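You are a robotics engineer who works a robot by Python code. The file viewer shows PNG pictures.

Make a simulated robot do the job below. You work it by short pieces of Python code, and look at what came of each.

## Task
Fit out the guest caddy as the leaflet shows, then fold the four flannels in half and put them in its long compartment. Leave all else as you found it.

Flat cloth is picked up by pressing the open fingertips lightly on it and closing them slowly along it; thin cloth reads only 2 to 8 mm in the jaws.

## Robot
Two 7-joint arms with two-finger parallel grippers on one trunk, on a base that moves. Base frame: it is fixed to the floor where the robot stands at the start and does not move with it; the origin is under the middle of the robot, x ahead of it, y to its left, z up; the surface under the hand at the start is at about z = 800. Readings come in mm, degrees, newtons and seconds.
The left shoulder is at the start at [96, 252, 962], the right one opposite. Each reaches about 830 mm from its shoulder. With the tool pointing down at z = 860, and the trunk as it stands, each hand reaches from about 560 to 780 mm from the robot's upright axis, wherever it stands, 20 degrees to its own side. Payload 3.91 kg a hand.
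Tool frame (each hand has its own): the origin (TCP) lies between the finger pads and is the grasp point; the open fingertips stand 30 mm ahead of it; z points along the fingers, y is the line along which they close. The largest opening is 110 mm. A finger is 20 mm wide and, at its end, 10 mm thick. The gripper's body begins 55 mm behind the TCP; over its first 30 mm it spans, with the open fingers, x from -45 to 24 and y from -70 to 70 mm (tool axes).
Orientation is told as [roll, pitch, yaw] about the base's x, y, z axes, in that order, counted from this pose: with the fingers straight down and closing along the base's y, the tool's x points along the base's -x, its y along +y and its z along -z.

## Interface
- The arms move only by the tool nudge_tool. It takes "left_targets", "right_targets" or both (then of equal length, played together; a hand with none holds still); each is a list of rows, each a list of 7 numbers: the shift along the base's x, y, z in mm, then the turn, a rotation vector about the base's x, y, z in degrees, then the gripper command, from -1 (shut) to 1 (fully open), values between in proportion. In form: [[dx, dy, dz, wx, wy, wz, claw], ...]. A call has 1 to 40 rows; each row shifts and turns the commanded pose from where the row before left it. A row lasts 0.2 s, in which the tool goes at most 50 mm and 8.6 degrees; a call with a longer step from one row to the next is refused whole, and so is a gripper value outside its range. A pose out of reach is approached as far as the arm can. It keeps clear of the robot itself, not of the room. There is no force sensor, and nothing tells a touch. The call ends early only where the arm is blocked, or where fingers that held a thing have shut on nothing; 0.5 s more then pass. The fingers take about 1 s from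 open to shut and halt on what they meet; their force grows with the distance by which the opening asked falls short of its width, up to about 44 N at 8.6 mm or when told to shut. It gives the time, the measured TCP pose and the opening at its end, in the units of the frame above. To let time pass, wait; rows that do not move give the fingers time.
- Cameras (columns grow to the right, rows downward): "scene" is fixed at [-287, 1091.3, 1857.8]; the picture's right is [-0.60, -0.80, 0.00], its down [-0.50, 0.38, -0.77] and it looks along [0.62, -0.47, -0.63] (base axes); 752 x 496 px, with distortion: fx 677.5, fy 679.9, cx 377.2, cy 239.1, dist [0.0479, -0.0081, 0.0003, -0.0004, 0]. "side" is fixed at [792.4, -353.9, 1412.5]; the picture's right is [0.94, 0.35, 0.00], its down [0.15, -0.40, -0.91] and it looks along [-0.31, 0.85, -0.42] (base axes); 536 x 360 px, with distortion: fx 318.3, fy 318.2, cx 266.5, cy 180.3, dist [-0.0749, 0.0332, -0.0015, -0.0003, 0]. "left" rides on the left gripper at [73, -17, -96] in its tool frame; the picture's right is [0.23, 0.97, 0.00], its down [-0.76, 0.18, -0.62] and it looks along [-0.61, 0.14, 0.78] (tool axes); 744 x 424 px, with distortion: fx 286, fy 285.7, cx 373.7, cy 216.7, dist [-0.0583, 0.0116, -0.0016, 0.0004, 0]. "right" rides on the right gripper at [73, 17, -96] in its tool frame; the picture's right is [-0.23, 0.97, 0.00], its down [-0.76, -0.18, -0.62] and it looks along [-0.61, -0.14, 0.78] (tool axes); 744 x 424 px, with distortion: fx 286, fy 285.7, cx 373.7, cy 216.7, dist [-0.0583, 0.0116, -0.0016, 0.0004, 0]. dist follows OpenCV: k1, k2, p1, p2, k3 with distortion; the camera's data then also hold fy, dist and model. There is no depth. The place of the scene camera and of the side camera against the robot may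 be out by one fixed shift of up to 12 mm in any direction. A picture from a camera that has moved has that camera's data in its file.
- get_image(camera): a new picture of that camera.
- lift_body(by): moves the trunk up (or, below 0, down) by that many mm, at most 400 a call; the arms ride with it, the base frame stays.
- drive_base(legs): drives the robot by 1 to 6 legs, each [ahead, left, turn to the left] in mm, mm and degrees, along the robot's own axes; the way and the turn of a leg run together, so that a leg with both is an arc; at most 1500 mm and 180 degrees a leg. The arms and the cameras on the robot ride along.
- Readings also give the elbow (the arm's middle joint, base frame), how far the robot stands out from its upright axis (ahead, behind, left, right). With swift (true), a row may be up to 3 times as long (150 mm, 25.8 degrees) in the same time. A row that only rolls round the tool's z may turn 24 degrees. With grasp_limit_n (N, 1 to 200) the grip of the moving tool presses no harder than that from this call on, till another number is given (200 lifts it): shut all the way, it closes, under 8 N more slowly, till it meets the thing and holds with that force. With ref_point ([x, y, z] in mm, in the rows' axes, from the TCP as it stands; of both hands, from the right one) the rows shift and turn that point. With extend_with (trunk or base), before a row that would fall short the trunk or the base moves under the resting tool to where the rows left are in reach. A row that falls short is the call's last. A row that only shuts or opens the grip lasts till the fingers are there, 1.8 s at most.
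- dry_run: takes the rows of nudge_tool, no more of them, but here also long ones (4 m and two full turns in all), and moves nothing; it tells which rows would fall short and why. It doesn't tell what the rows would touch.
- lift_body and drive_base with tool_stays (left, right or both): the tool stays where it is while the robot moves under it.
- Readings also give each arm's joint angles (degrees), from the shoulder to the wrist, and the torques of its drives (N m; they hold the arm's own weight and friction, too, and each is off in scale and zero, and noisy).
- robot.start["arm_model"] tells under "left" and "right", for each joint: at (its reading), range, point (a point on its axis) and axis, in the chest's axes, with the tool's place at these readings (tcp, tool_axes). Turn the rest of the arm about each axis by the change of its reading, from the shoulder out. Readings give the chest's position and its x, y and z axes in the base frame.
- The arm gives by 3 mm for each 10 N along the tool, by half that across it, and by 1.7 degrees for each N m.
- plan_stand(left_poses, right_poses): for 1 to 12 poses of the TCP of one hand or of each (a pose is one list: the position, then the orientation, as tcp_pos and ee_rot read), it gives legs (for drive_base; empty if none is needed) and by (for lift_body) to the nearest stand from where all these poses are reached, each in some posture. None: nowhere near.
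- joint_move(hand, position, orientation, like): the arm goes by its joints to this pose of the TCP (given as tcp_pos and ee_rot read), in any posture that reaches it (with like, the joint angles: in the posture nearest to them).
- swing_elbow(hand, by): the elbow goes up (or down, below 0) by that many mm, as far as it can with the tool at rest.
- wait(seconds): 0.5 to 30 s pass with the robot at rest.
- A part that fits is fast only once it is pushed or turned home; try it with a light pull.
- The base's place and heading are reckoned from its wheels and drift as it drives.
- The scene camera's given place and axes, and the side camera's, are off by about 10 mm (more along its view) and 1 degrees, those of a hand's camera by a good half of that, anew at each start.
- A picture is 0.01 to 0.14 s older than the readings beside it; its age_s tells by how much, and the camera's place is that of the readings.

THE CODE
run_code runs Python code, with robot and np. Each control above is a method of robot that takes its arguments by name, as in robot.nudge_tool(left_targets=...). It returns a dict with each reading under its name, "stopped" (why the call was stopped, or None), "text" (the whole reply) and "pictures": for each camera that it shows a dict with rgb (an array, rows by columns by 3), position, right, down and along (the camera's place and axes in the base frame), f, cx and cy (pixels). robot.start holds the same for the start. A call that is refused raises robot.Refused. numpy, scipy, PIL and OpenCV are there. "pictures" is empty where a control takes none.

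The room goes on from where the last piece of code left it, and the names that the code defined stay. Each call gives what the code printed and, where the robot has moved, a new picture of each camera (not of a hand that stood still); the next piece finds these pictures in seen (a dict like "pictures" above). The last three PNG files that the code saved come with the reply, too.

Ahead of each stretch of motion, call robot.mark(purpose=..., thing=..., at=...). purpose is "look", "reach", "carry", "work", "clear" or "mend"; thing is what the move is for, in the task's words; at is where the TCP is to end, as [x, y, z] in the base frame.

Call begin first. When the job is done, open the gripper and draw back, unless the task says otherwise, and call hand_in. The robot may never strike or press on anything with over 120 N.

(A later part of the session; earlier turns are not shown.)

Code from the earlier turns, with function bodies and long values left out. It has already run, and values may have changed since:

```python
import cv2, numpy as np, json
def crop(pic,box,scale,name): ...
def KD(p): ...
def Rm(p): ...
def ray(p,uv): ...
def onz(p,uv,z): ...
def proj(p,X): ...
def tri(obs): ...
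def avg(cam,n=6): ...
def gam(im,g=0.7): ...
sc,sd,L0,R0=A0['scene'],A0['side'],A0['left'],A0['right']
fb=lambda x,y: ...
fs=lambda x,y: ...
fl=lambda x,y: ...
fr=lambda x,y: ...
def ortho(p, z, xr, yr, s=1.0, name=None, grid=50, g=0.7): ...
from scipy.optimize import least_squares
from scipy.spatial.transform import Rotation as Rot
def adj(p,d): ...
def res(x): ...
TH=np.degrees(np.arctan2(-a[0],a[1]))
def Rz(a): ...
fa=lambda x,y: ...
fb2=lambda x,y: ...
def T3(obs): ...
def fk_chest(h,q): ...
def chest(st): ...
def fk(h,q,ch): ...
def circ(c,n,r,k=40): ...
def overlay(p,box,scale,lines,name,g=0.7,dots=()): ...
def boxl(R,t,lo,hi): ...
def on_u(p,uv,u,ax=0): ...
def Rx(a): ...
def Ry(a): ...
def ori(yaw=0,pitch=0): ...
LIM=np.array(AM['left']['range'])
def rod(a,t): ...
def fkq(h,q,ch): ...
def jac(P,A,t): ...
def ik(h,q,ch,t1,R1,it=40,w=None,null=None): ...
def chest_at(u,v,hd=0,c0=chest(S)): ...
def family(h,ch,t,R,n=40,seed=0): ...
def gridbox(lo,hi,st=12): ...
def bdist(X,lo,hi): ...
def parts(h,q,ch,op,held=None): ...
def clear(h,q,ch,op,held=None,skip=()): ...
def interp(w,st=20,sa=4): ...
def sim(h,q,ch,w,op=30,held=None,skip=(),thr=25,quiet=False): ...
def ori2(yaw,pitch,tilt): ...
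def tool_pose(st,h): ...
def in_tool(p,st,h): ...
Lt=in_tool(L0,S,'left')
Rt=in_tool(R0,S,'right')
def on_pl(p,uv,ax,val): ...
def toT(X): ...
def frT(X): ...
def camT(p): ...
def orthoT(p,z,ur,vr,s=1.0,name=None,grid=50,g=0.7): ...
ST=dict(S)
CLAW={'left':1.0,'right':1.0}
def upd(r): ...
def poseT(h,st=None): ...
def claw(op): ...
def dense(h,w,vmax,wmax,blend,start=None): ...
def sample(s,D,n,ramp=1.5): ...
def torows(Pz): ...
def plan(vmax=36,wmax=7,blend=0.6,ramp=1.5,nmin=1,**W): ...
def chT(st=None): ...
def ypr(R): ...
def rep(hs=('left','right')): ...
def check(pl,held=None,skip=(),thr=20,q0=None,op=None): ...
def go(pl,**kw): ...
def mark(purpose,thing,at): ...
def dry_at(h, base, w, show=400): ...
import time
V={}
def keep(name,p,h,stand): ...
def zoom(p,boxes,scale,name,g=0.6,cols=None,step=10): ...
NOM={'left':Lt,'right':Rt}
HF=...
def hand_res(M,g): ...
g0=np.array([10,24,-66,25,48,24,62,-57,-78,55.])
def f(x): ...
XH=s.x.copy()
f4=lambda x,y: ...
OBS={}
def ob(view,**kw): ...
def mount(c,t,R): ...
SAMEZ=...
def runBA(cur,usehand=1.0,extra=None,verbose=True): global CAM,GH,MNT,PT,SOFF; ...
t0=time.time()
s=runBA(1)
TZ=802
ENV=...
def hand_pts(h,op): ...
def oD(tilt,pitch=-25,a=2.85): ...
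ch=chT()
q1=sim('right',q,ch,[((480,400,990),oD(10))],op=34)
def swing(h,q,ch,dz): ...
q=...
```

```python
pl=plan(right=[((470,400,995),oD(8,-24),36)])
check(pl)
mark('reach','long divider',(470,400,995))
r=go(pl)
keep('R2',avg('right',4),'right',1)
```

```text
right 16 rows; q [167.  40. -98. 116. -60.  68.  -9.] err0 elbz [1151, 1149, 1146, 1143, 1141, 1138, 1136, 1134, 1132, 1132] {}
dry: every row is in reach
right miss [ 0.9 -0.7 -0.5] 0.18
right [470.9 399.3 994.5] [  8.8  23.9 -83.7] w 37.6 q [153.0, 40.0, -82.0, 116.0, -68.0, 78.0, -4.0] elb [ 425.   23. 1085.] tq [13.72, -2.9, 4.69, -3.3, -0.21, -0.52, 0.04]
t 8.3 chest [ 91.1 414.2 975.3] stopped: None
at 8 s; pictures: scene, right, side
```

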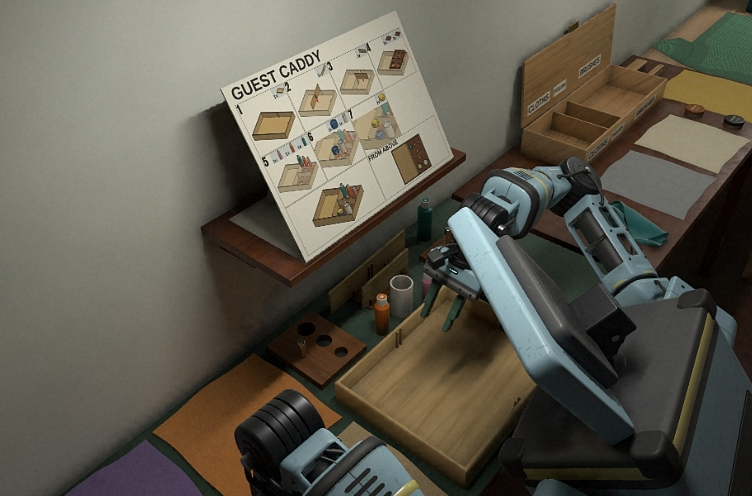

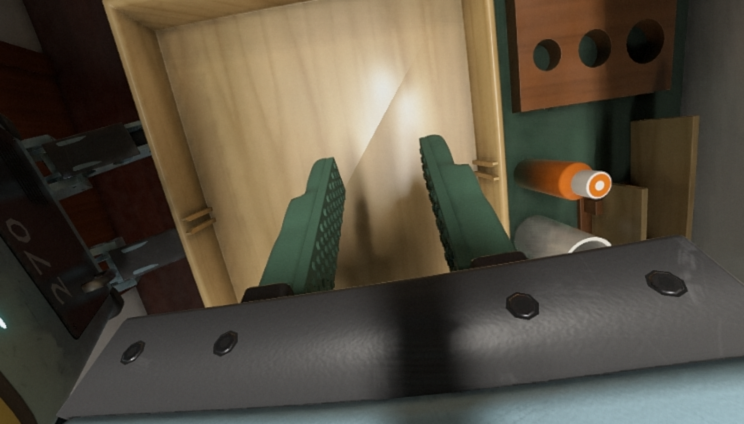

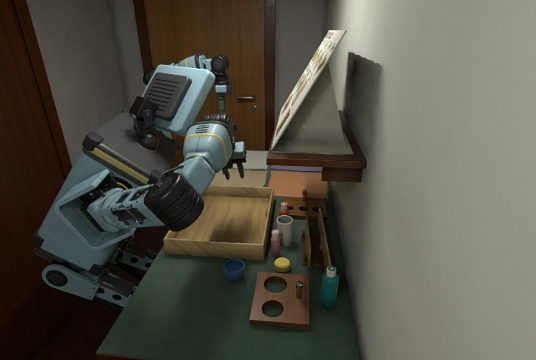

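```python
p=V['R2']['p']
zoom(p,[(165,190,235,250),(455,140,525,200),(95,0,175,60)],8,'a.png',0.6)
zoom(p,[(490,0,720,270)],5,'b.png',0.55)
zoom(p,[(295,140,365,220),(400,120,470,200)],8,'c.png',0.6)
```

```text
at 8 s; pictures: a.png, b.png, c.png
```

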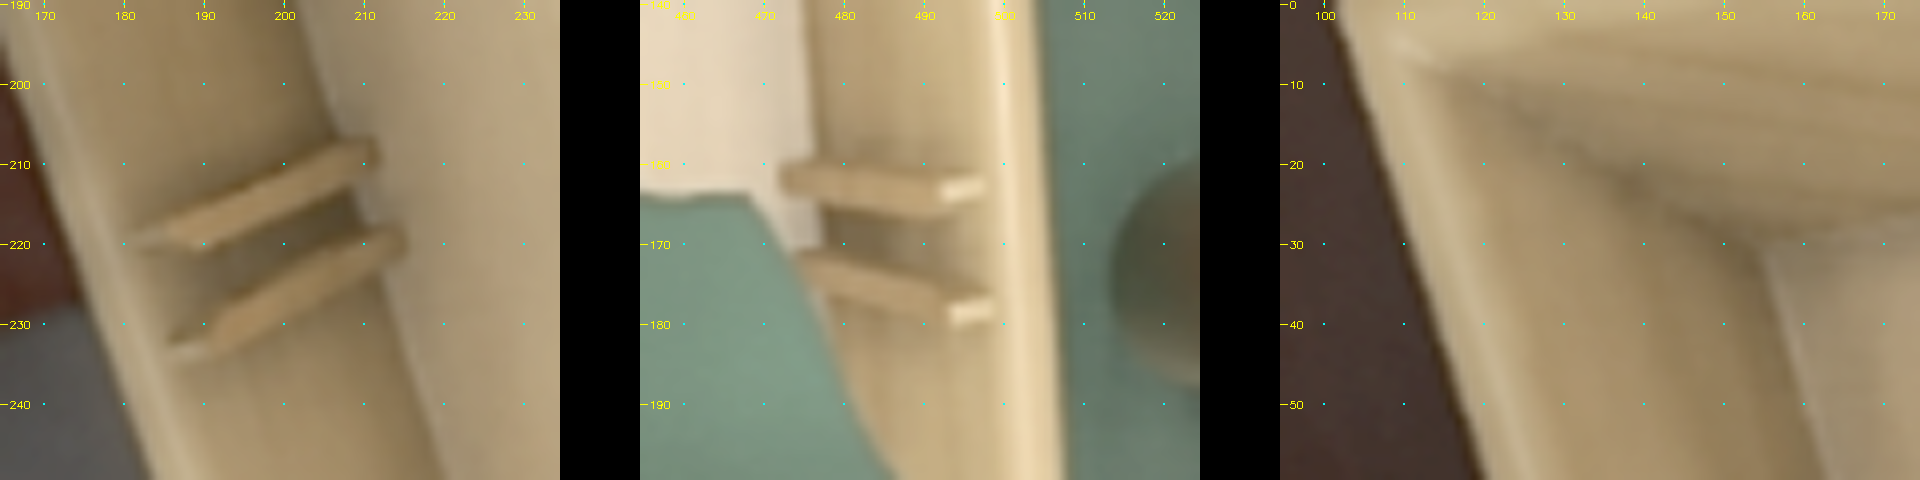

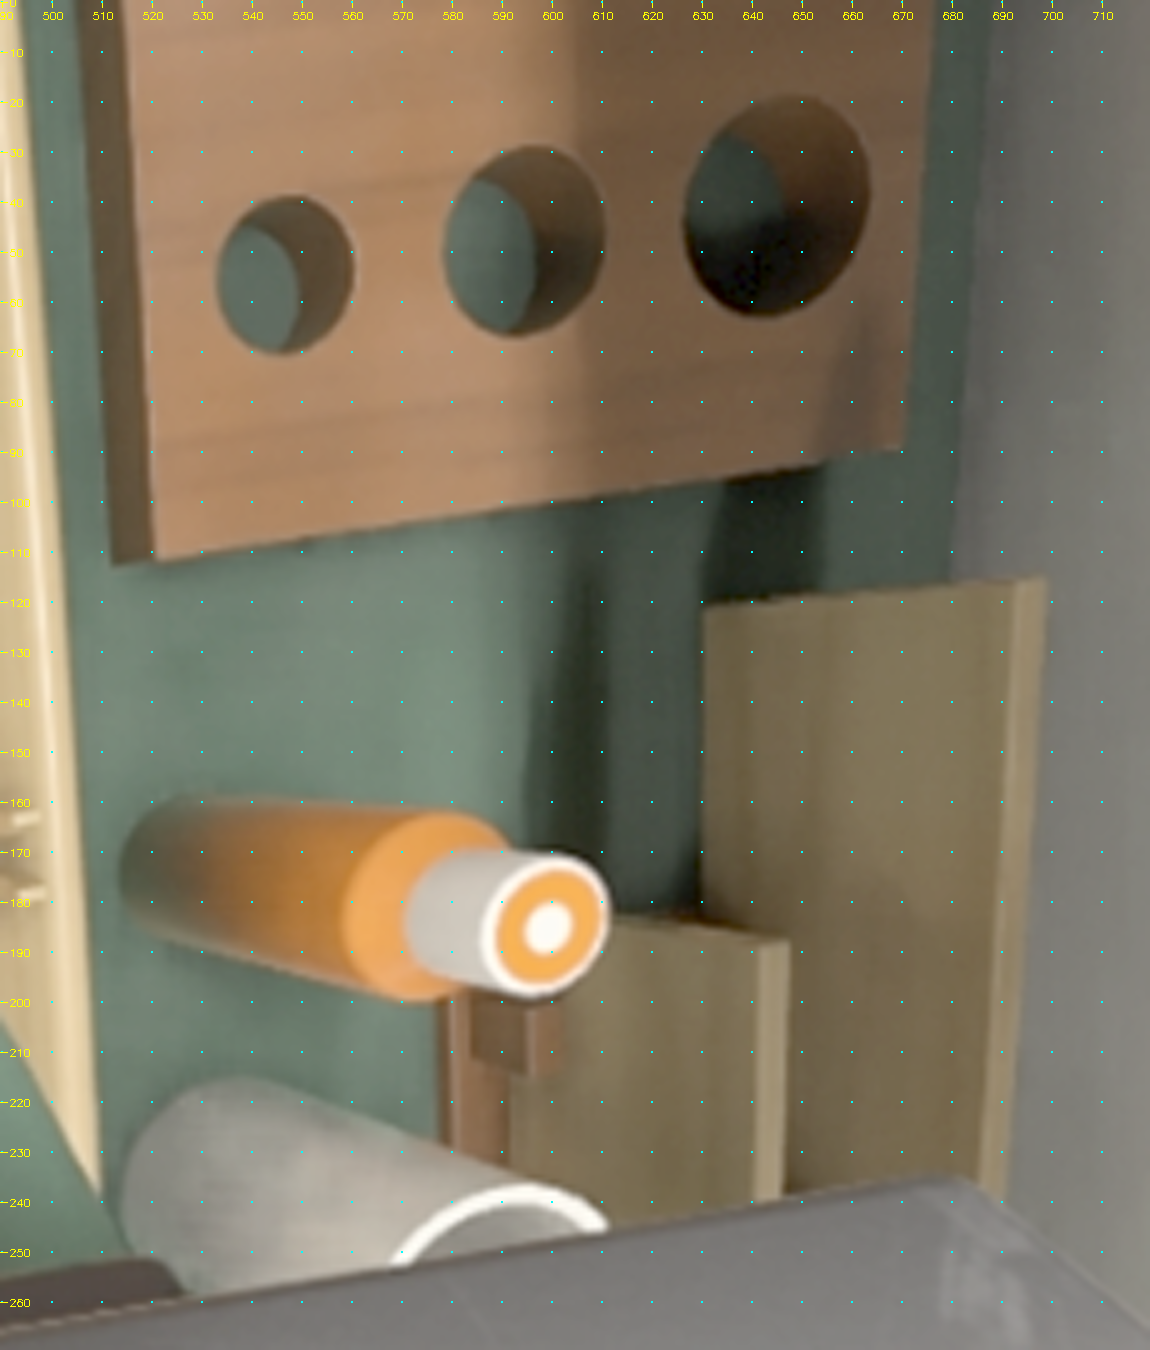

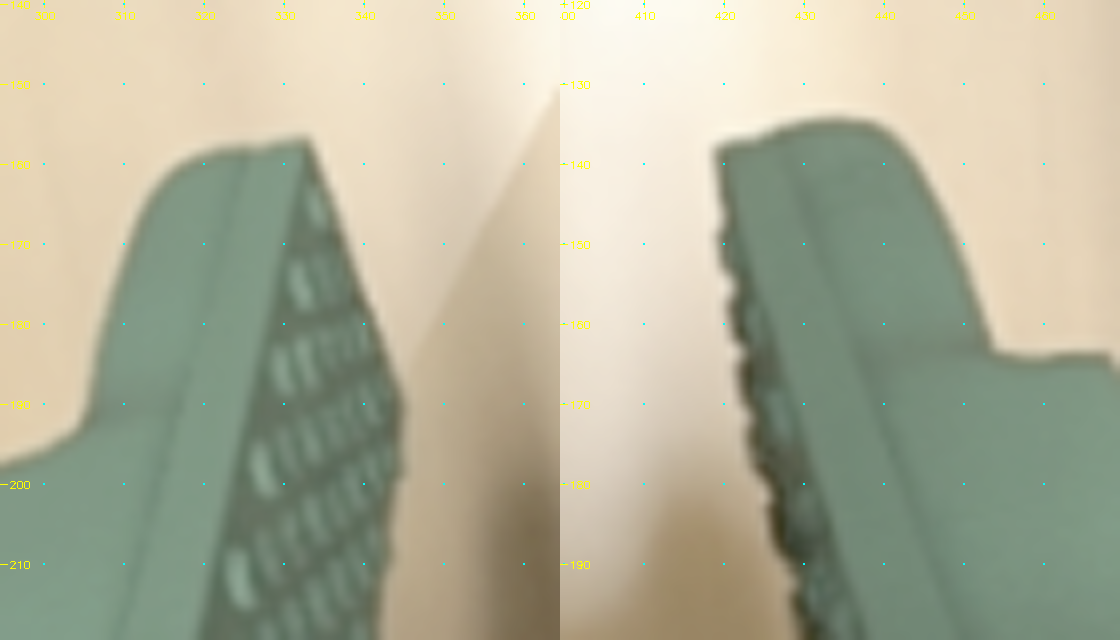

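```python
ob('R2',orange=(599.1,185.2),h3s=(546.7,54.5),h3m=(594.3,47.7),h3b=(645,41),r3NR=(520.6,111.5),r3NRb=(511.8,112.7),r3FR=(670.2,89.0),longL=(696,115.4),longLb=(630.2,120.4),shortL=(644.5,187.4),
   fNL=(154.5,30.5),ribFL=(494.7,163.1),ribFR=(495.8,178.5),ribNL=(183.5,219.5),ribNR=(188,233.5))
ob('R1',ribFR=f4(984,660),ribFL=f4(1030,657),ribRN=f4(106,154),ribRF=f4(152,220))
ob('L0',ribFR=fl(887,461),ribFL=fl(920,464),ribRN=fl(399,60),ribRF=fl(407,105))
SAMEZ[1].append('fNL'); SAMEZ.append(['ribFL','ribFR','ribNL','ribNR','ribRN','ribRF'])
HF['right']['edges'][0]=None
_hr=hand_res
EXTRA_PADS={'right':[(37.6,[(1,-1,(333.0,156.3)),(-1,-1,(345.0,189.5)),(1,1,(418.6,137.8))])],'left':[]}
def hand_res(M,g):
    r=_hr(M,g)[:-1]; r.append((g[9]-55.4)/0.8)
    for h,Ls in EXTRA_PADS.items():
        for w,L_ in Ls:
            for sx,sy,uv in L_: r+=list((proj(M[h],[(sx*g[0],sy*(w/2+g[9]-55),30)])[0]-uv)/0.4)
    return r
s=runBA(1)
c=camT(CAM['R2'])
print('table back edge',onz(c,[(688,0),(679.5,113)],802).round(1))
print('rib feet',onz(c,[(472.3,161.7),(211.8,208.3),(215.2,220)],809).round(1))
print('long top',onz(c,[(692.8,115.6),(699,115),(685.5,236),(691.3,236)],866).round(1))
print('short top',onz(c,[(641.5,187.3),(647.6,187.5),(640,238),(646,238)],868).round(1))
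for z in(825,830):print('block',z,onz(c,[(595.5,214.5),(601,214)],z).round(1))
print('block foot',onz(c,[(584,208)],810).round(1),'plate',onz(c,[(579.5,200),(580.5,229)],810).round(1),onz(c,[(577,200)],802).round(1))
```

```text
cost 70.0 mount [[-5.09, -2.01, 5.24, 0.36, 0.43, 0.14], [-8.21, -5.59, 8.95, -0.24, -0.8, 0.12]] g [  9.6  23.  -63.4  25.1  45.7  22.5  54.8 -54.7 -73.4  55.6]
fixed [-21.2  13.2   3.8  -0.1  -1.1   1.8  -6.5  11.6  -4.   -0.6   0.1  -0.1] stands {1: array([0., 0., 0.]), 0: array([0.79, 4.33, 0.33])}
{'L0': [-1.0, -0.5, 3.6, 0.0, 0.1, -0.2], 'R0': [1.3, 1.0, -0.5, 0.0, -0.0, 0.0], 'R1': [-0.2, -3.2, -1.1, -0.0, -0.1, -0.1], 'R2': [0.1, -0.4, -0.2, -0.3, 0.0, -0.2]}
cFR [589.8 199.6 855.3] {'sd': 1.6}
cFL [587.6 563.6 855.2] 
cNL [295.2 557.8 855.2] 
cNR [295.3 194.2 855.2] 
orange [638.9 364.6 901.7] 
pink [621.3 227.5 887.2] 
teal [764.3  48.8 916.1] 
tumb [644.2 292.5 886.2] 
dish [516.7 127.  837.4] 
soap [644.7 171.7 820.8] {'sc': 2.7}
longR [771.4 122.3 867.7] 
longL [757.8 401.1 867.7] 
shortR [719.6 175.5 869.8] 
shortL [710.9 345.5 869.9] {'sc': 1.3}
r3NR [626.4 428.4 818.8] 
r3NL [626.3 563.  818.7] 
r3FR [786.  428.2 818.8] 
r3FL [785.4 563.4 818.9] 
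k3 [706.5 535.1 862.3] 
r2NL [583.8 130.  818.9] 
h3s [654.9 476.1 818.8] 
h3m [703.3 475.8 818.8] 
h3b [755.9 475.5 818.8] 
h2b [632.6  86.6 818.9] 
leafL [ 761.   586.1 1410.5] 
leafR [ 763.3  170.5 1409.6] 
shBL [ 826.9  628.8 1145. ] 
shFL [ 608.9  624.5 1142.5] {'sd': 1.1}
r2NR [583.4 -30.6 818.7] 
r2FR [718.6 -29.9 818.7] 
r2FL [718.2 129.2 818.8] 
h2s [632.2   7.  818.9] 
k2 [692.8  50.2 863.7] 
fFR [582.2 206.6 811.9] 
fFL [580.4 556.3 812. ] 
longLb [750.3 402.  812.2] 
r3NRb [625.9 428.8 803.6] 
r3NLb [626.8 563.3 803.6] 
r2NLb [583.7 129.5 803.5] 
fNL [301.2 554.1 811.9] 
ribFL [579.1 388.3 857.3] 
ribFR [578.9 374.7 857.3] 
ribNL [303.3 386.3 857.3] 
ribNR [303.1 373.3 857.3] 
ribRN [435.6 208.7 857.4] 
ribRF [448.8 208.5 857.3] 
table back edge [[817.9 510.7 802. ]
 [819.2 400.9 802. ]]
rib feet [[577.9 386.6 809. ]
 [304.2 385.5 809. ]
 [303.9 372.8 809. ]]
long top [[756.8 401.4 866. ]
 [762.8 401.  866. ]
 [763.4 288.  866. ]
 [769.8 286.8 866. ]]
short top [[709.7 345.9 868. ]
 [715.8 344.7 868. ]
 [712.2 296.5 868. ]
 [718.5 295.3 868. ]]
block 825 [[702.2 311.  825. ]
 [708.6 310.4 825. ]]
block 830 [[697.9 313.  830. ]
 [704.2 312.4 830. ]]
block foot [[700.8 315.2 810. ]] plate [[695.2 325.4 810. ]
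 [697.2 291.  810. ]] [[698.4 323.2 802. ]]
at 8 s; pictures: none, as the robot has not moved
```

```python
TZ=803.5
ENV.update({'table':((272,-140,760),(819,1100,TZ)),'wall':((822,-2000,0),(900,2000,2500)),'shelf':((608,135,1126),(827,628,1144)),
'cadF':((581,199,TZ),(590,564,857)),'cadN':((294,194,TZ),(302,558,857)),'cadR':((295,195,TZ),(590,206,857)),'cadL':((295,554,TZ),(590,564,857)),
'orange':((624,350,TZ),(654,379,902)),'pink':((609,215,TZ),(633,240,888)),'teal':((746,31,TZ),(782,67,917)),'tumbler':((617,265,TZ),(671,320,887)),
'dish':((488,98,TZ),(545,156,838)),'soap':((623,150,TZ),(667,194,821)),'long':((758,122,TZ),(767,402,868)),'short':((709,175,TZ),(717,346,870)),
'rack3':((626,428,TZ),(786,563,819)),'knob3':((700,528,TZ),(713,542,864)),'rack2':((583,-30,TZ),(719,130,819)),'knob2':((686,43,TZ),(700,57,864))})
pl=plan(right=[((580,345,970),oD(32,-24)),((670,328,955),oD(38,-24)),((738,330,925),oD(38,-24))],vmax=32)
check(pl)
mark('reach','long divider',(738,330,925))
r=go(pl)
keep('R3',avg('right',4),'right',1)
```

```text
right 11 rows; q [139.  43. -90.  89. -96.  56. -42.] err0 elbz [1085, 1076, 1058, 1041, 1029, 1017, 1015] {'finger/orange': (18, 8), 'finger/short': (19, 10), 'drum/shelf': (5, 8), 'drum/leaf1': (17, 8), 'fore/shelf': (9, 10)}
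dry: every row is in reach
right miss [ 1.  -0.  -0.2] 0.05
right [739.  330.  924.8] [ 40.5  18.7 -71.9] w 37.6 q [137.0, 43.0, -88.0, 88.0, -97.0, 57.0, -42.0] elb [ 442.   13. 1010.] tq [17.2, -2.13, 5.9, -0.67, -0.33, -0.82, 0.09]
t 10.9 chest [ 90.7 414.1 976. ] stopped: None
at 11 s; pictures: scene, right, side
```

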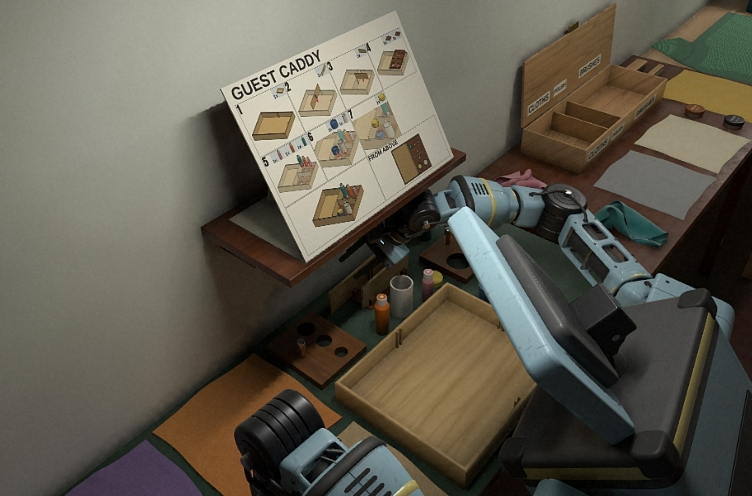

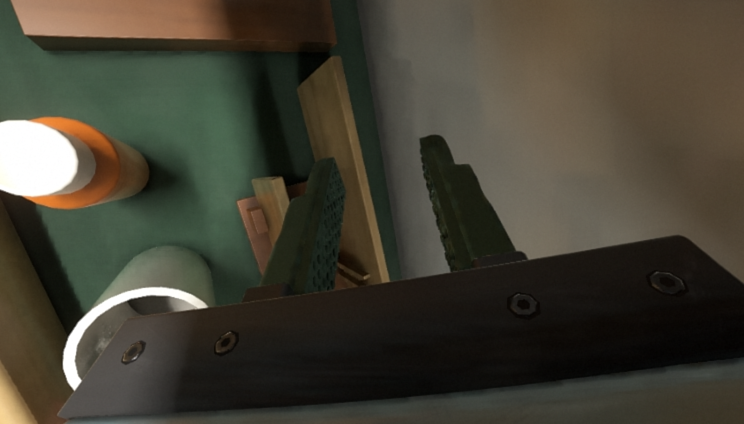

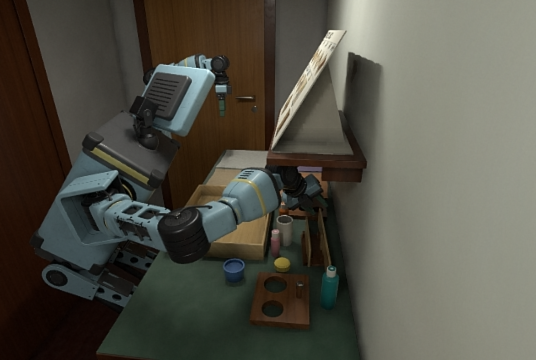

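```python
def hcam(name=None,h=None,p=None,st=None):
    if name: h,p,st=V[name]['h'],V[name]['p'],V[name]['st']
    t,R=tool_pose(st or ST,h); c=camT(mount(MNT[h],t,R)); c['rgb']=p['rgb']; return c
c=hcam('R3')
aL=np.degrees(np.arctan2(773-759,401-122))
lines=boxl(Rz(aL),(759,401.3,812.2),(-3,-279.2,0),(3,0,55.5))+boxl(Rz(aL),(711.5,345.3,812.2),(-3,-170,0),(3,0,57.5))+boxl(np.eye(3),(0,0,0),(626.4,428.4,803.5),(786,563,818.8))+[np.linspace((819,200,803.5),(819,500,803.5),10)]+[circ(toT(PT['orange']),(0,0,1),10),circ(toT(PT['tumb']),(0,0,1),27)]
overlay(c,(0,0,460,330),3.6,lines,'a.png',0.5)
zoom(c,[(220,30,420,300)],5,'b.png',0.5)
crop(gam(seen['side']['rgb']),(220,130,380,300),6,'c.png')
```

```text
at 11 s; pictures: a.png, b.png, c.png
```

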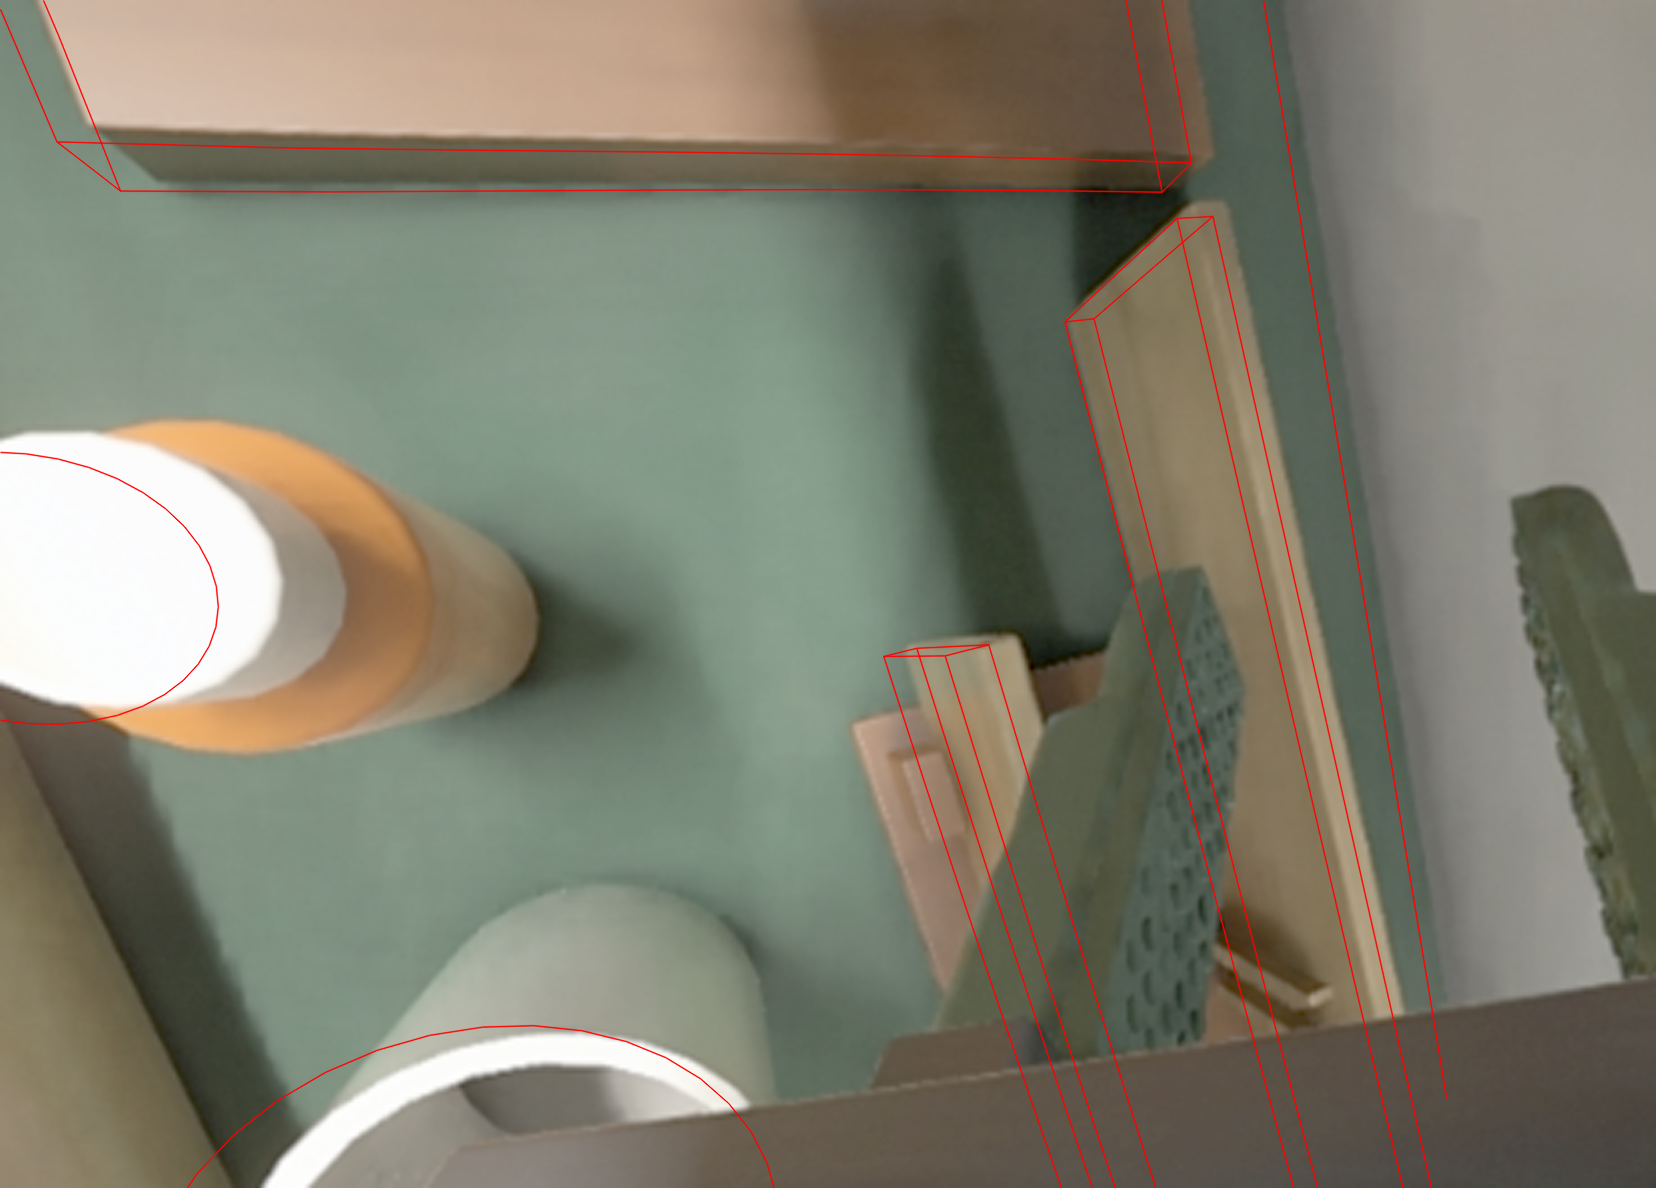

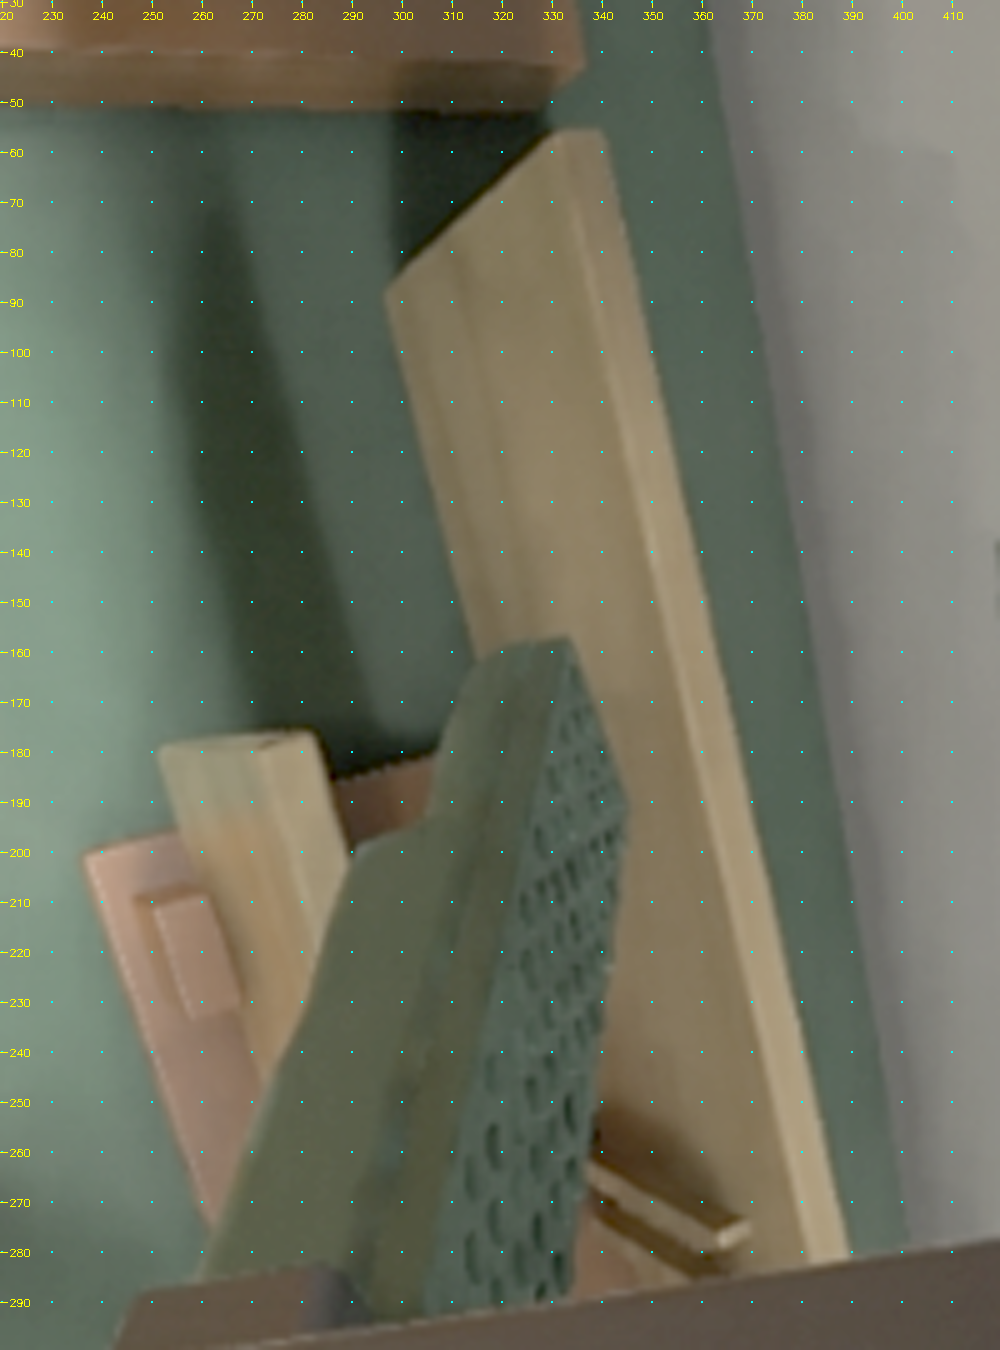

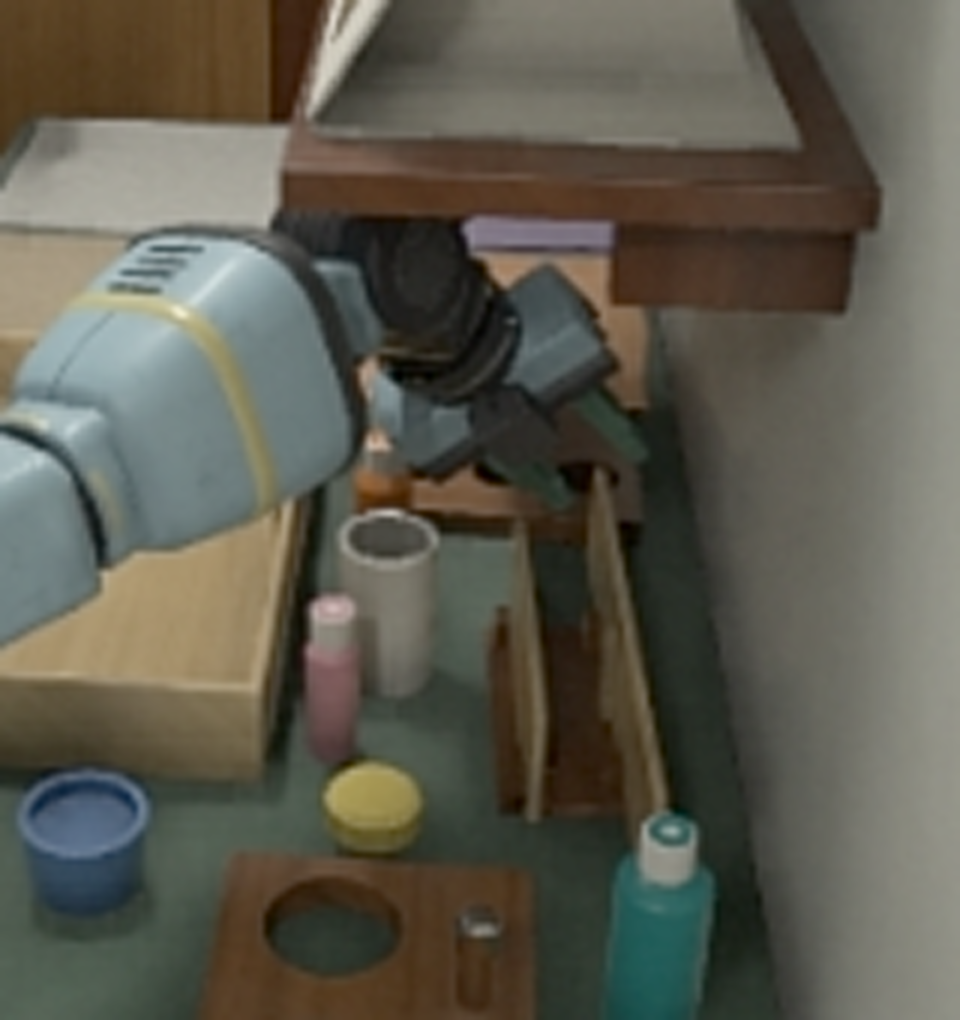

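```python
f36=lambda x,y:((x+.5)/3.6-.5,(y+.5)/3.6-.5)
ob('R3',r3NR=f36(88,125),r3NRb=f36(157,181),r3FR=(336.8,43),longL=(335,55.5),longLb=(296.4,88.2),shortL=(277,176.3))
V['R3']['sig']=3
s=runBA(1,verbose=False); print(s.x[:12].round(2), s.x[37:37+30].reshape(-1,6).round(1))
def told(name,X):   # where a fitted point lies, in the told frame of that view
    c=CAM[name]; t,R=tool_pose(V[name]['st'],V[name]['h']); c0=mount(MNT[V[name]['h']],t,R)
    return toT((np.array(X)-c['position'])@Rm(c).T@Rm(c0)+c0['position'])
for k in('longL','longLb','longR','shortL','shortR','r3NR','r3NRb','r3FR','cFR','ribFL'):
    print(k,toT(PT[k]).round(1),told('R3',PT[k]).round(1),told('R2',PT[k]).round(1),[round(float(np.linalg.norm(proj(CAM[v],PT[k])[0]-uv)),1) for v,uv in OBS[k].items()])
c=hcam('R3'); zt=told('R3',PT['longL'])[2]; zb=told('R3',PT['longLb'])[2]
print('top',onz(c,[(330.3,55.8),(340,55.3),(381,281),(389.3,281)],zt).round(1))
print('bottom',onz(c,[(296.4,88.2),(314.5,161)],zb).round(1))
print('back edge',onz(c,[(360.8,30),(401.5,277)],zb-8.5).round(1))
print('rib',onz(c,[(366,276.5)],zt-3).round(1))
```

```text
[-4.74 -2.04  5.02  0.36  0.34  0.14 -7.87 -5.58  8.73 -0.24 -0.88  0.1 ] [[-1.2 -0.4  4.   0.   0.1 -0.2]
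 [ 1.5  0.4 -0.3 -0.  -0.   0. ]
 [-0.  -2.1 -1.  -0.  -0.2 -0.1]
 [ 0.4  0.5 -0.1 -0.2 -0.  -0.1]
 [-2.5 -1.  -1.   0.1  0.   0. ]]
longL [757.7 402.5 869.1] [760.5 402.7 870. ] [757.3 403.  869.4] [0.2, 0.4, 0.7, 0.5, 0.2, 0.4]
longLb [754.9 402.1 809.2] [757.7 402.3 810.1] [754.5 402.9 809.5] [0.9, 0.6, 0.9, 0.3]
longR [772.5 123.2 868.9] [775.1 123.4 870.2] [772.5 123.7 868.1] [0.5, 0.8, 0.4, 0.3]
shortL [712.9 346.1 869.9] [715.6 346.3 870.8] [712.6 346.5 869.9] [1.4, 0.5, 0.1, 0.6, 0.2]
shortR [721.2 175.8 869.9] [723.8 176.1 871.1] [721.1 176.2 869.3] [0.4, 0.3, 0.6, 0.3, 0.7]
r3NR [627.2 429.7 819.2] [630. 430. 820.] [626.8 430.2 819.5] [0.5, 0.6, 0.3, 0.7, 0.2]
r3NRb [627.7 429.4 803. ] [630.5 429.7 803.8] [627.3 430.  803.3] [0.7, 0.1, 0.6, 0.1]
r3FR [787.8 429.1 819. ] [790.6 429.3 819.9] [787.4 429.8 819.4] [1.0, 0.7, 0.7, 0.2, 0.7, 0.2]
cFR [591.1 199.7 855.3] [593.8 200.1 856.4] [591.  200.1 854.6] [0.7, 1.7, 0.5, 0.3, 0.3]
ribFL [580.3 389.  857.1] [583.  389.3 858. ] [579.9 389.3 857.2] [0.3, 0.6, 0.3]
top [[757.5 402.6 870. ]
 [763.3 402.9 870. ]
 [763.6 269.7 870. ]
 [769.7 267.2 870. ]]
bottom [[757.6 402.1 810.1]
 [759.7 350.2 810.1]]
back edge [[825.2 447.5 801.6]
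 [825.7 226.4 801.6]]
rib [[755.2 275.3 867. ]]
at 11 s; pictures: none, as the robot has not moved
```

```python
ENV.update({'wall':((824.5,-2000,0),(900,2000,2500)),'long':((760.5,123,TZ),(767,403,870)),'short':((713,176,TZ),(720,346,871)),'tumbler':((621,266,TZ),(673,320,888))})
_check=check
def check(pl,held=None,skip=(),thr=20,q0=None,op=None,need=3):
    ok=True
    for h,Pz in pl.items():
        q=np.array(q0 if q0 is not None else ST[h+'_joint angles'],float); ch=chT(); mn={}; em=0; ez=[]
        for i,(t,R,c) in enumerate(Pz):
            q,e=ik(h,q,ch,t,R); em=max(em,e); ez.append(int(fkq(h,q,ch)[0][3][2]))
            hd=held.get(h) if isinstance(held,dict) else held
            for k,v in clear(h,q,ch,op or (c+1)*55,hd,skip).items():
                if v<mn.get(k,(1e9,))[0]: mn[k]=(v,i)
        print(h,len(Pz)-1,'rows; q',q.round(0),'err%.0f'%em,'elbz',ez[::2]+ez[-1:],{'%s/%s'%k:(int(v[0]),v[1]) for k,v in mn.items() if v[0]<thr})
        for k,v in mn.items():
            if v[0]<(need if k[0] in('finger','body','held','cam') else 10): ok=False
    r=robot.dry_run(**{h+'_targets':torows(Pz) for h,Pz in pl.items()}); print('dry:',r['text'][:500],'| clear' if ok else '| TOO CLOSE')
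    return ok and r['text'].startswith('every row')
pl=plan(right=[((751,333,900),oD(32,-24)),((759.5,335,878),oD(17,-24),34),((763.3,335,851),oD(2,-24),26)],vmax=18,wmax=6)
if check(pl):
    mark('reach','long divider',(763.3,335,851)); r=go(pl); keep('R4',avg('right',4),'right',1)
```

```text
right 9 rows; q [132.  22. -86.  41. -71.  84. -63.] err0 elbz [1009, 1004, 1000, 996, 990, 989] {'finger/table': (15, 9), 'finger/long': (8, 7), 'finger/short': (5, 5), 'body/wall': (5, 9), 'body/long': (12, 9), 'body/short': (18, 9), 'drum/wall': (16, 9), 'fore/shelf': (13, 0), 'fore/brR': (18, 9)}
dry: every row is in reach | clear
right miss [-0.5  0.   0.5] 0.12
right [762.8 335.  851.5] [  2.1  23.9 -86.3] w 26.7 q [132.0, 22.0, -85.0, 42.0, -72.0, 84.0, -63.0] elb [482. 131. 988.] tq [21.51, -0.95, 3.19, 0.64, 0.36, -0.23, 0.03]
t 13.0 chest [ 90.6 414.1 976. ] stopped: None
at 13 s; pictures: scene, right, side
```

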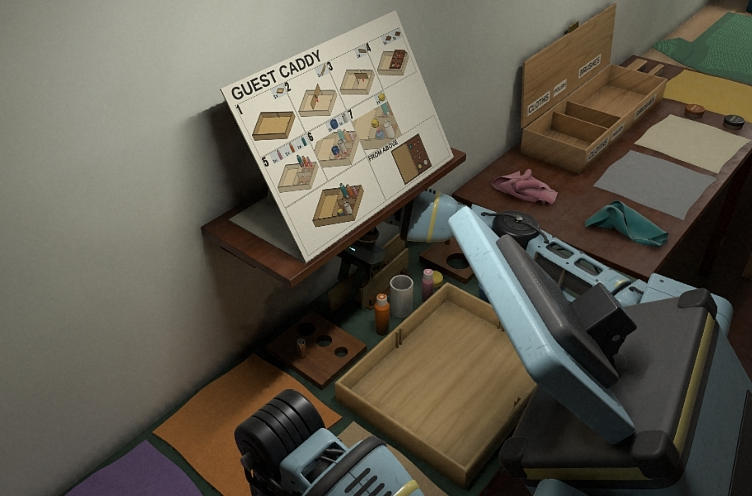

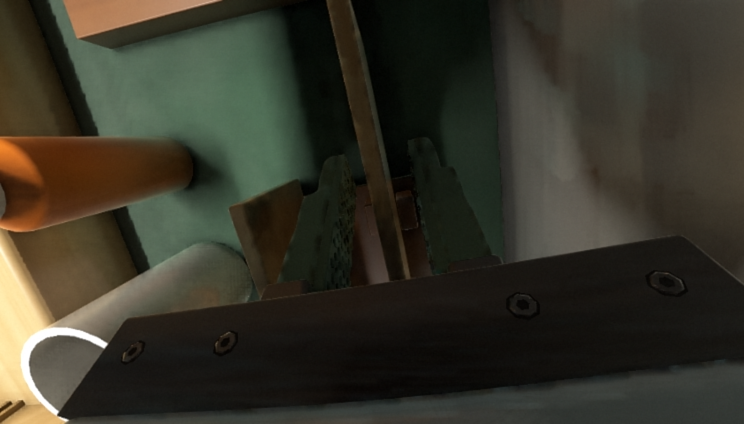

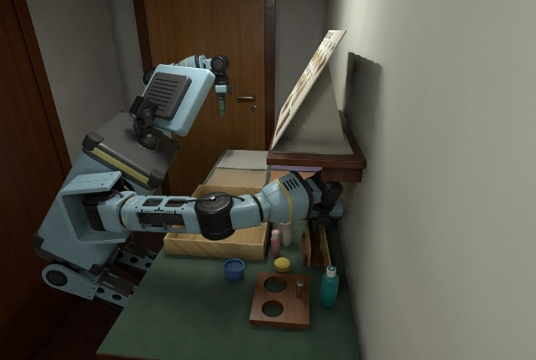

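```python
c=hcam('R4')
lines=boxl(Rz(2.85),(760.4,402.7,810),(-3,-279.2,0),(3,0,60))+[np.linspace((825,200,803.5),(825,500,803.5),10)]
overlay(c,(210,0,530,300),4,lines,'a.png',0.45)
zoom(c,[(300,0,460,290)],4,'b.png',0.45)
```

```text
at 13 s; pictures: a.png, b.png
```

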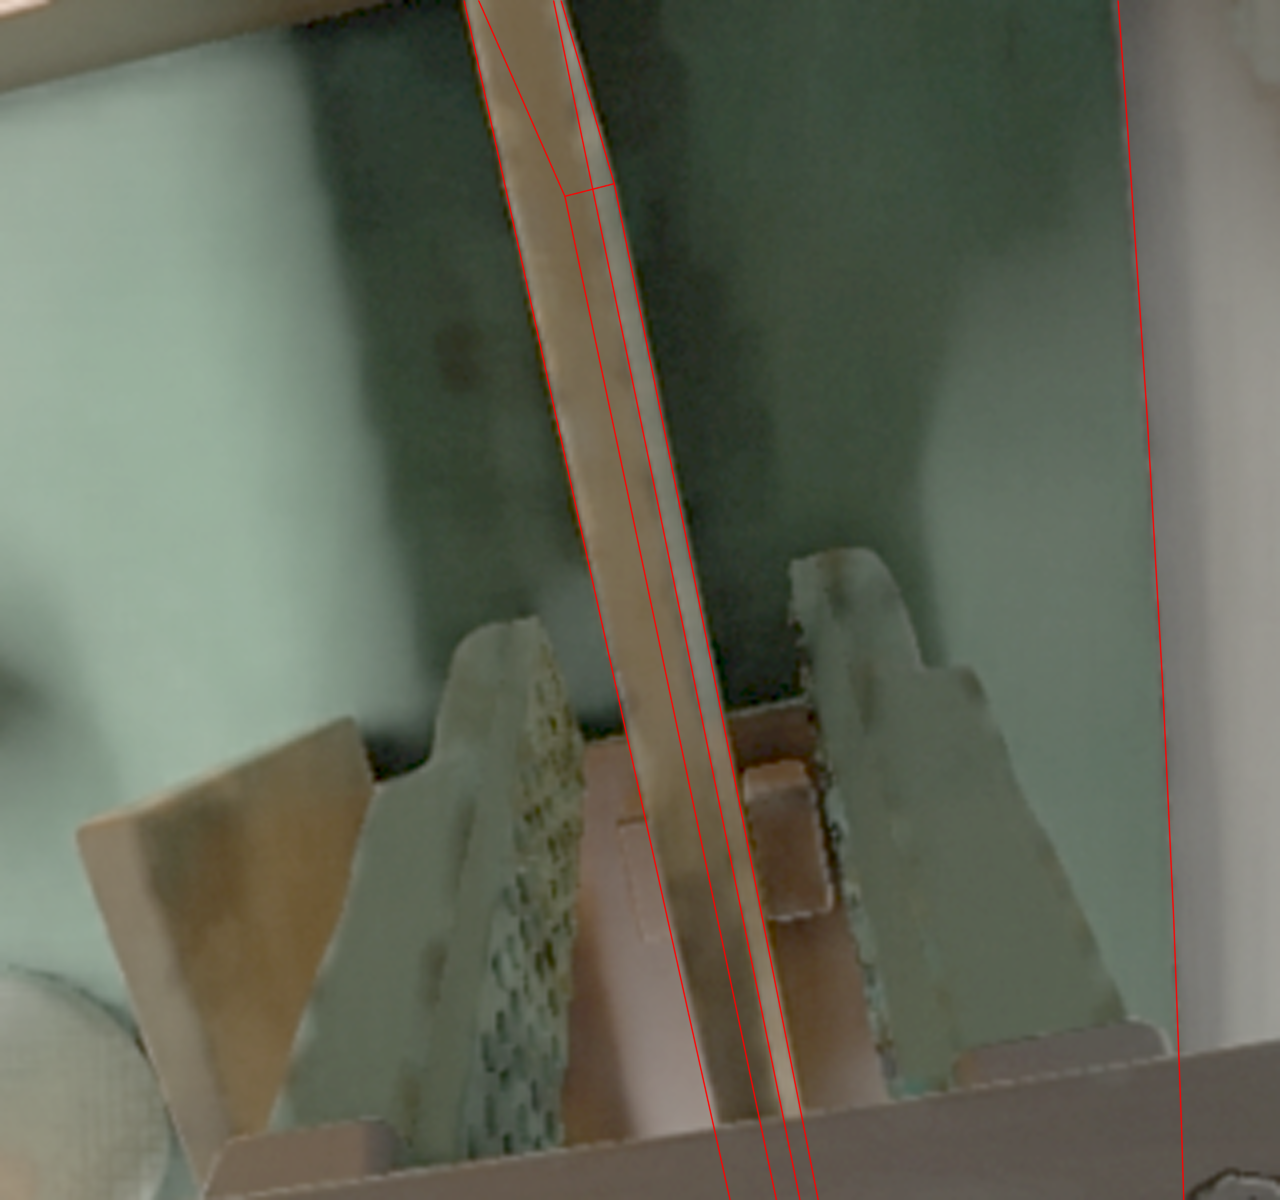

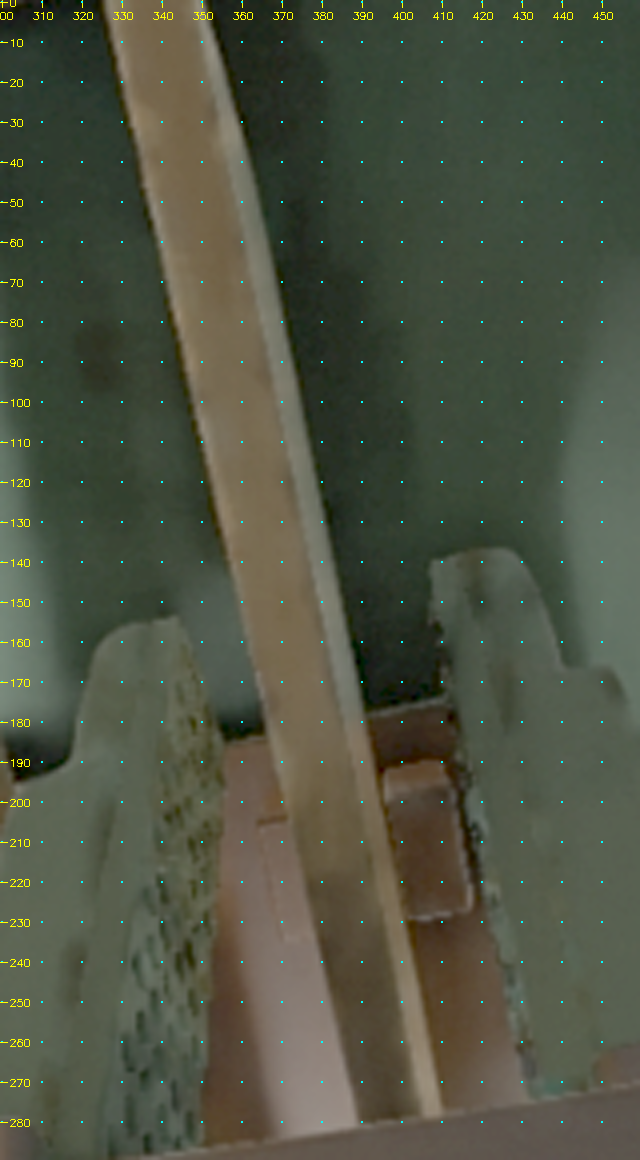

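```python
def grip(h,c=-1,d=(0,0,0),**kw):
    rows=[[0,0,0,0,0,0,float(c)]]
    if np.any(d): rows=[[float(x) for x in Rz(TH)@np.array(d,float)]+[0,0,0,CLAW[h]]]+rows
    r=upd(robot.nudge_tool(**{h+'_targets':rows},**kw)); CLAW[h]=c; rep([h]); return r
mark('reach','long divider',(763.3,335,851))
r=grip('right')
keep('R5',avg('right',4),'right',1)
t,R=poseT('right')
Hl=(gridbox((-3,-279.2,0),(3,0,60),12)@Rz(2.85).T+(760.4,402.7,810)-t)@R
ENV.pop('long')
wout=[((762.5,335,875),oD(2,-24)),((757,335,897),oD(20,-24)),((740,335,928),oD(46,-24)),((690,335,952),oD(54,-24)),((620,340,958),oD(48,-24)),((530,350,968),oD(20,-24,15)),((440,368,955),ori(-42,-24)),((369.5,380.7,925),ori(0.35,-24)),((369.5,380.7,907),ori(0.35,-24))]
pl=plan(right=wout,vmax=26,wmax=6,blend=0.5); print(check(pl,held=Hl,op=6))
for t_,R_,c_ in pl['right'][:8]: print((Hl@R_.T+t_).min(0).round(1),ypr(R_))
```

```text
right [762.7 335.  851.6] [  2.1  23.9 -86.3] w 5.5 q [132.0, 22.0, -85.0, 42.0, -72.0, 84.0, -63.0] elb [482. 131. 988.] tq [21.04, -1.56, 3.26, 0.35, 0.4, -0.28, 0.02]
t 13.8 chest [ 90.7 414.1 976. ] stopped: None
right 34 rows; q [137.  30. -79. 118. -51.  96. -77.] err0 elbz [988, 999, 1003, 1006, 1007, 1010, 1015, 1025, 1036, 1043, 1046, 1046, 1045, 1043, 1038, 1033, 1028, 1017, 1017] {'finger/table': (16, 0), 'body/wall': (6, 0), 'body/short': (19, 0), 'held/table': (6, 0), 'held/cadF': (7, 34), 'held/cadN': (8, 34), 'drum/wall': (16, 0), 'fore/shelf': (13, 6), 'fore/brR': (12, 2)}
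dry: every row is in reach | clear
True
[757.4 123.7 810. ] [  2.1  23.9 -86.3]
[757.2 123.7 817.9] [  2.3  23.9 -86.2]
[755.6 123.6 834.2] [  4.9  23.9 -85.2]
[752.2 123.5 843. ] [ 10.9  23.6 -82.7]
[748.5 123.4 850.9] [ 17.4  23.  -80.2]
[744.1 123.3 859.2] [ 23.8  22.2 -77.7]
[738.6 123.2 867.9] [ 30.1  21.1 -75.4]
[733.1 123.2 876.9] [ 36.3  19.7 -73.2]
at 14 s; pictures: scene, right, side
```

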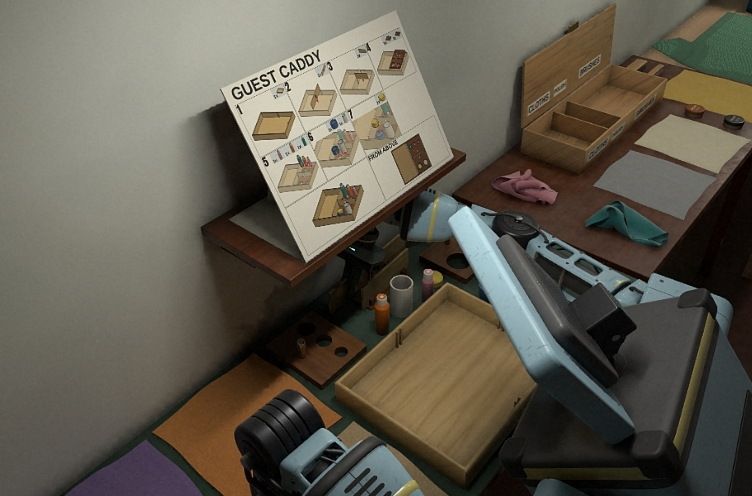

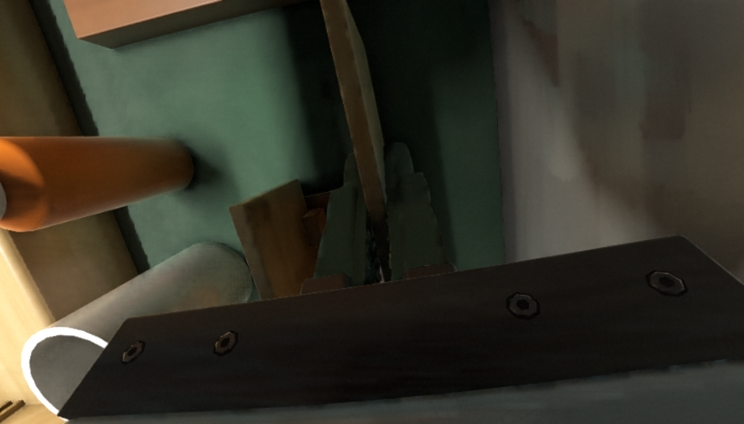

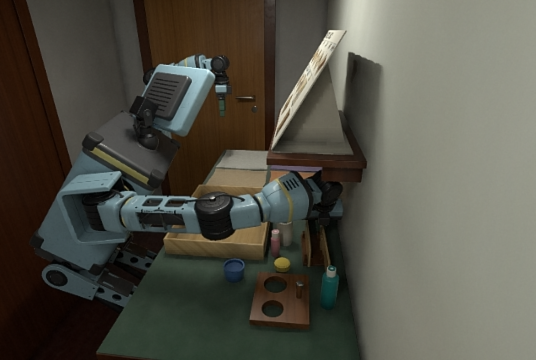

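```python
pl=plan(right=wout[:3],vmax=22,wmax=6,blend=0.4)
if check(pl,held=Hl,op=6):
    mark('carry','long divider',(369.5,380.7,907)); r=go(pl)
```

```text
right 10 rows; q [ 137.   45.  -89.   93. -107.   52.  -37.] err0 elbz [988, 999, 1003, 1006, 1007, 1007, 1007] {'finger/table': (16, 0), 'body/wall': (6, 0), 'body/short': (19, 0), 'held/table': (6, 0), 'drum/wall': (16, 0), 'fore/shelf': (13, 6), 'fore/brR': (11, 2)}
dry: every row is in reach | clear
right miss [-1.  -0.2 -0.5] 0.31
right [739.  334.8 927.5] [ 48.9  16.4 -69.4] w 5.5 q [139.0, 45.0, -92.0, 94.0, -107.0, 51.0, -36.0] elb [ 437.    4. 1012.] tq [17.31, -2.88, 6.11, -1.51, -0.43, -0.83, -0.02]
t 16.3 chest [ 91.2 413.9 974.6] stopped: None
at 16 s; pictures: scene, right, side
```

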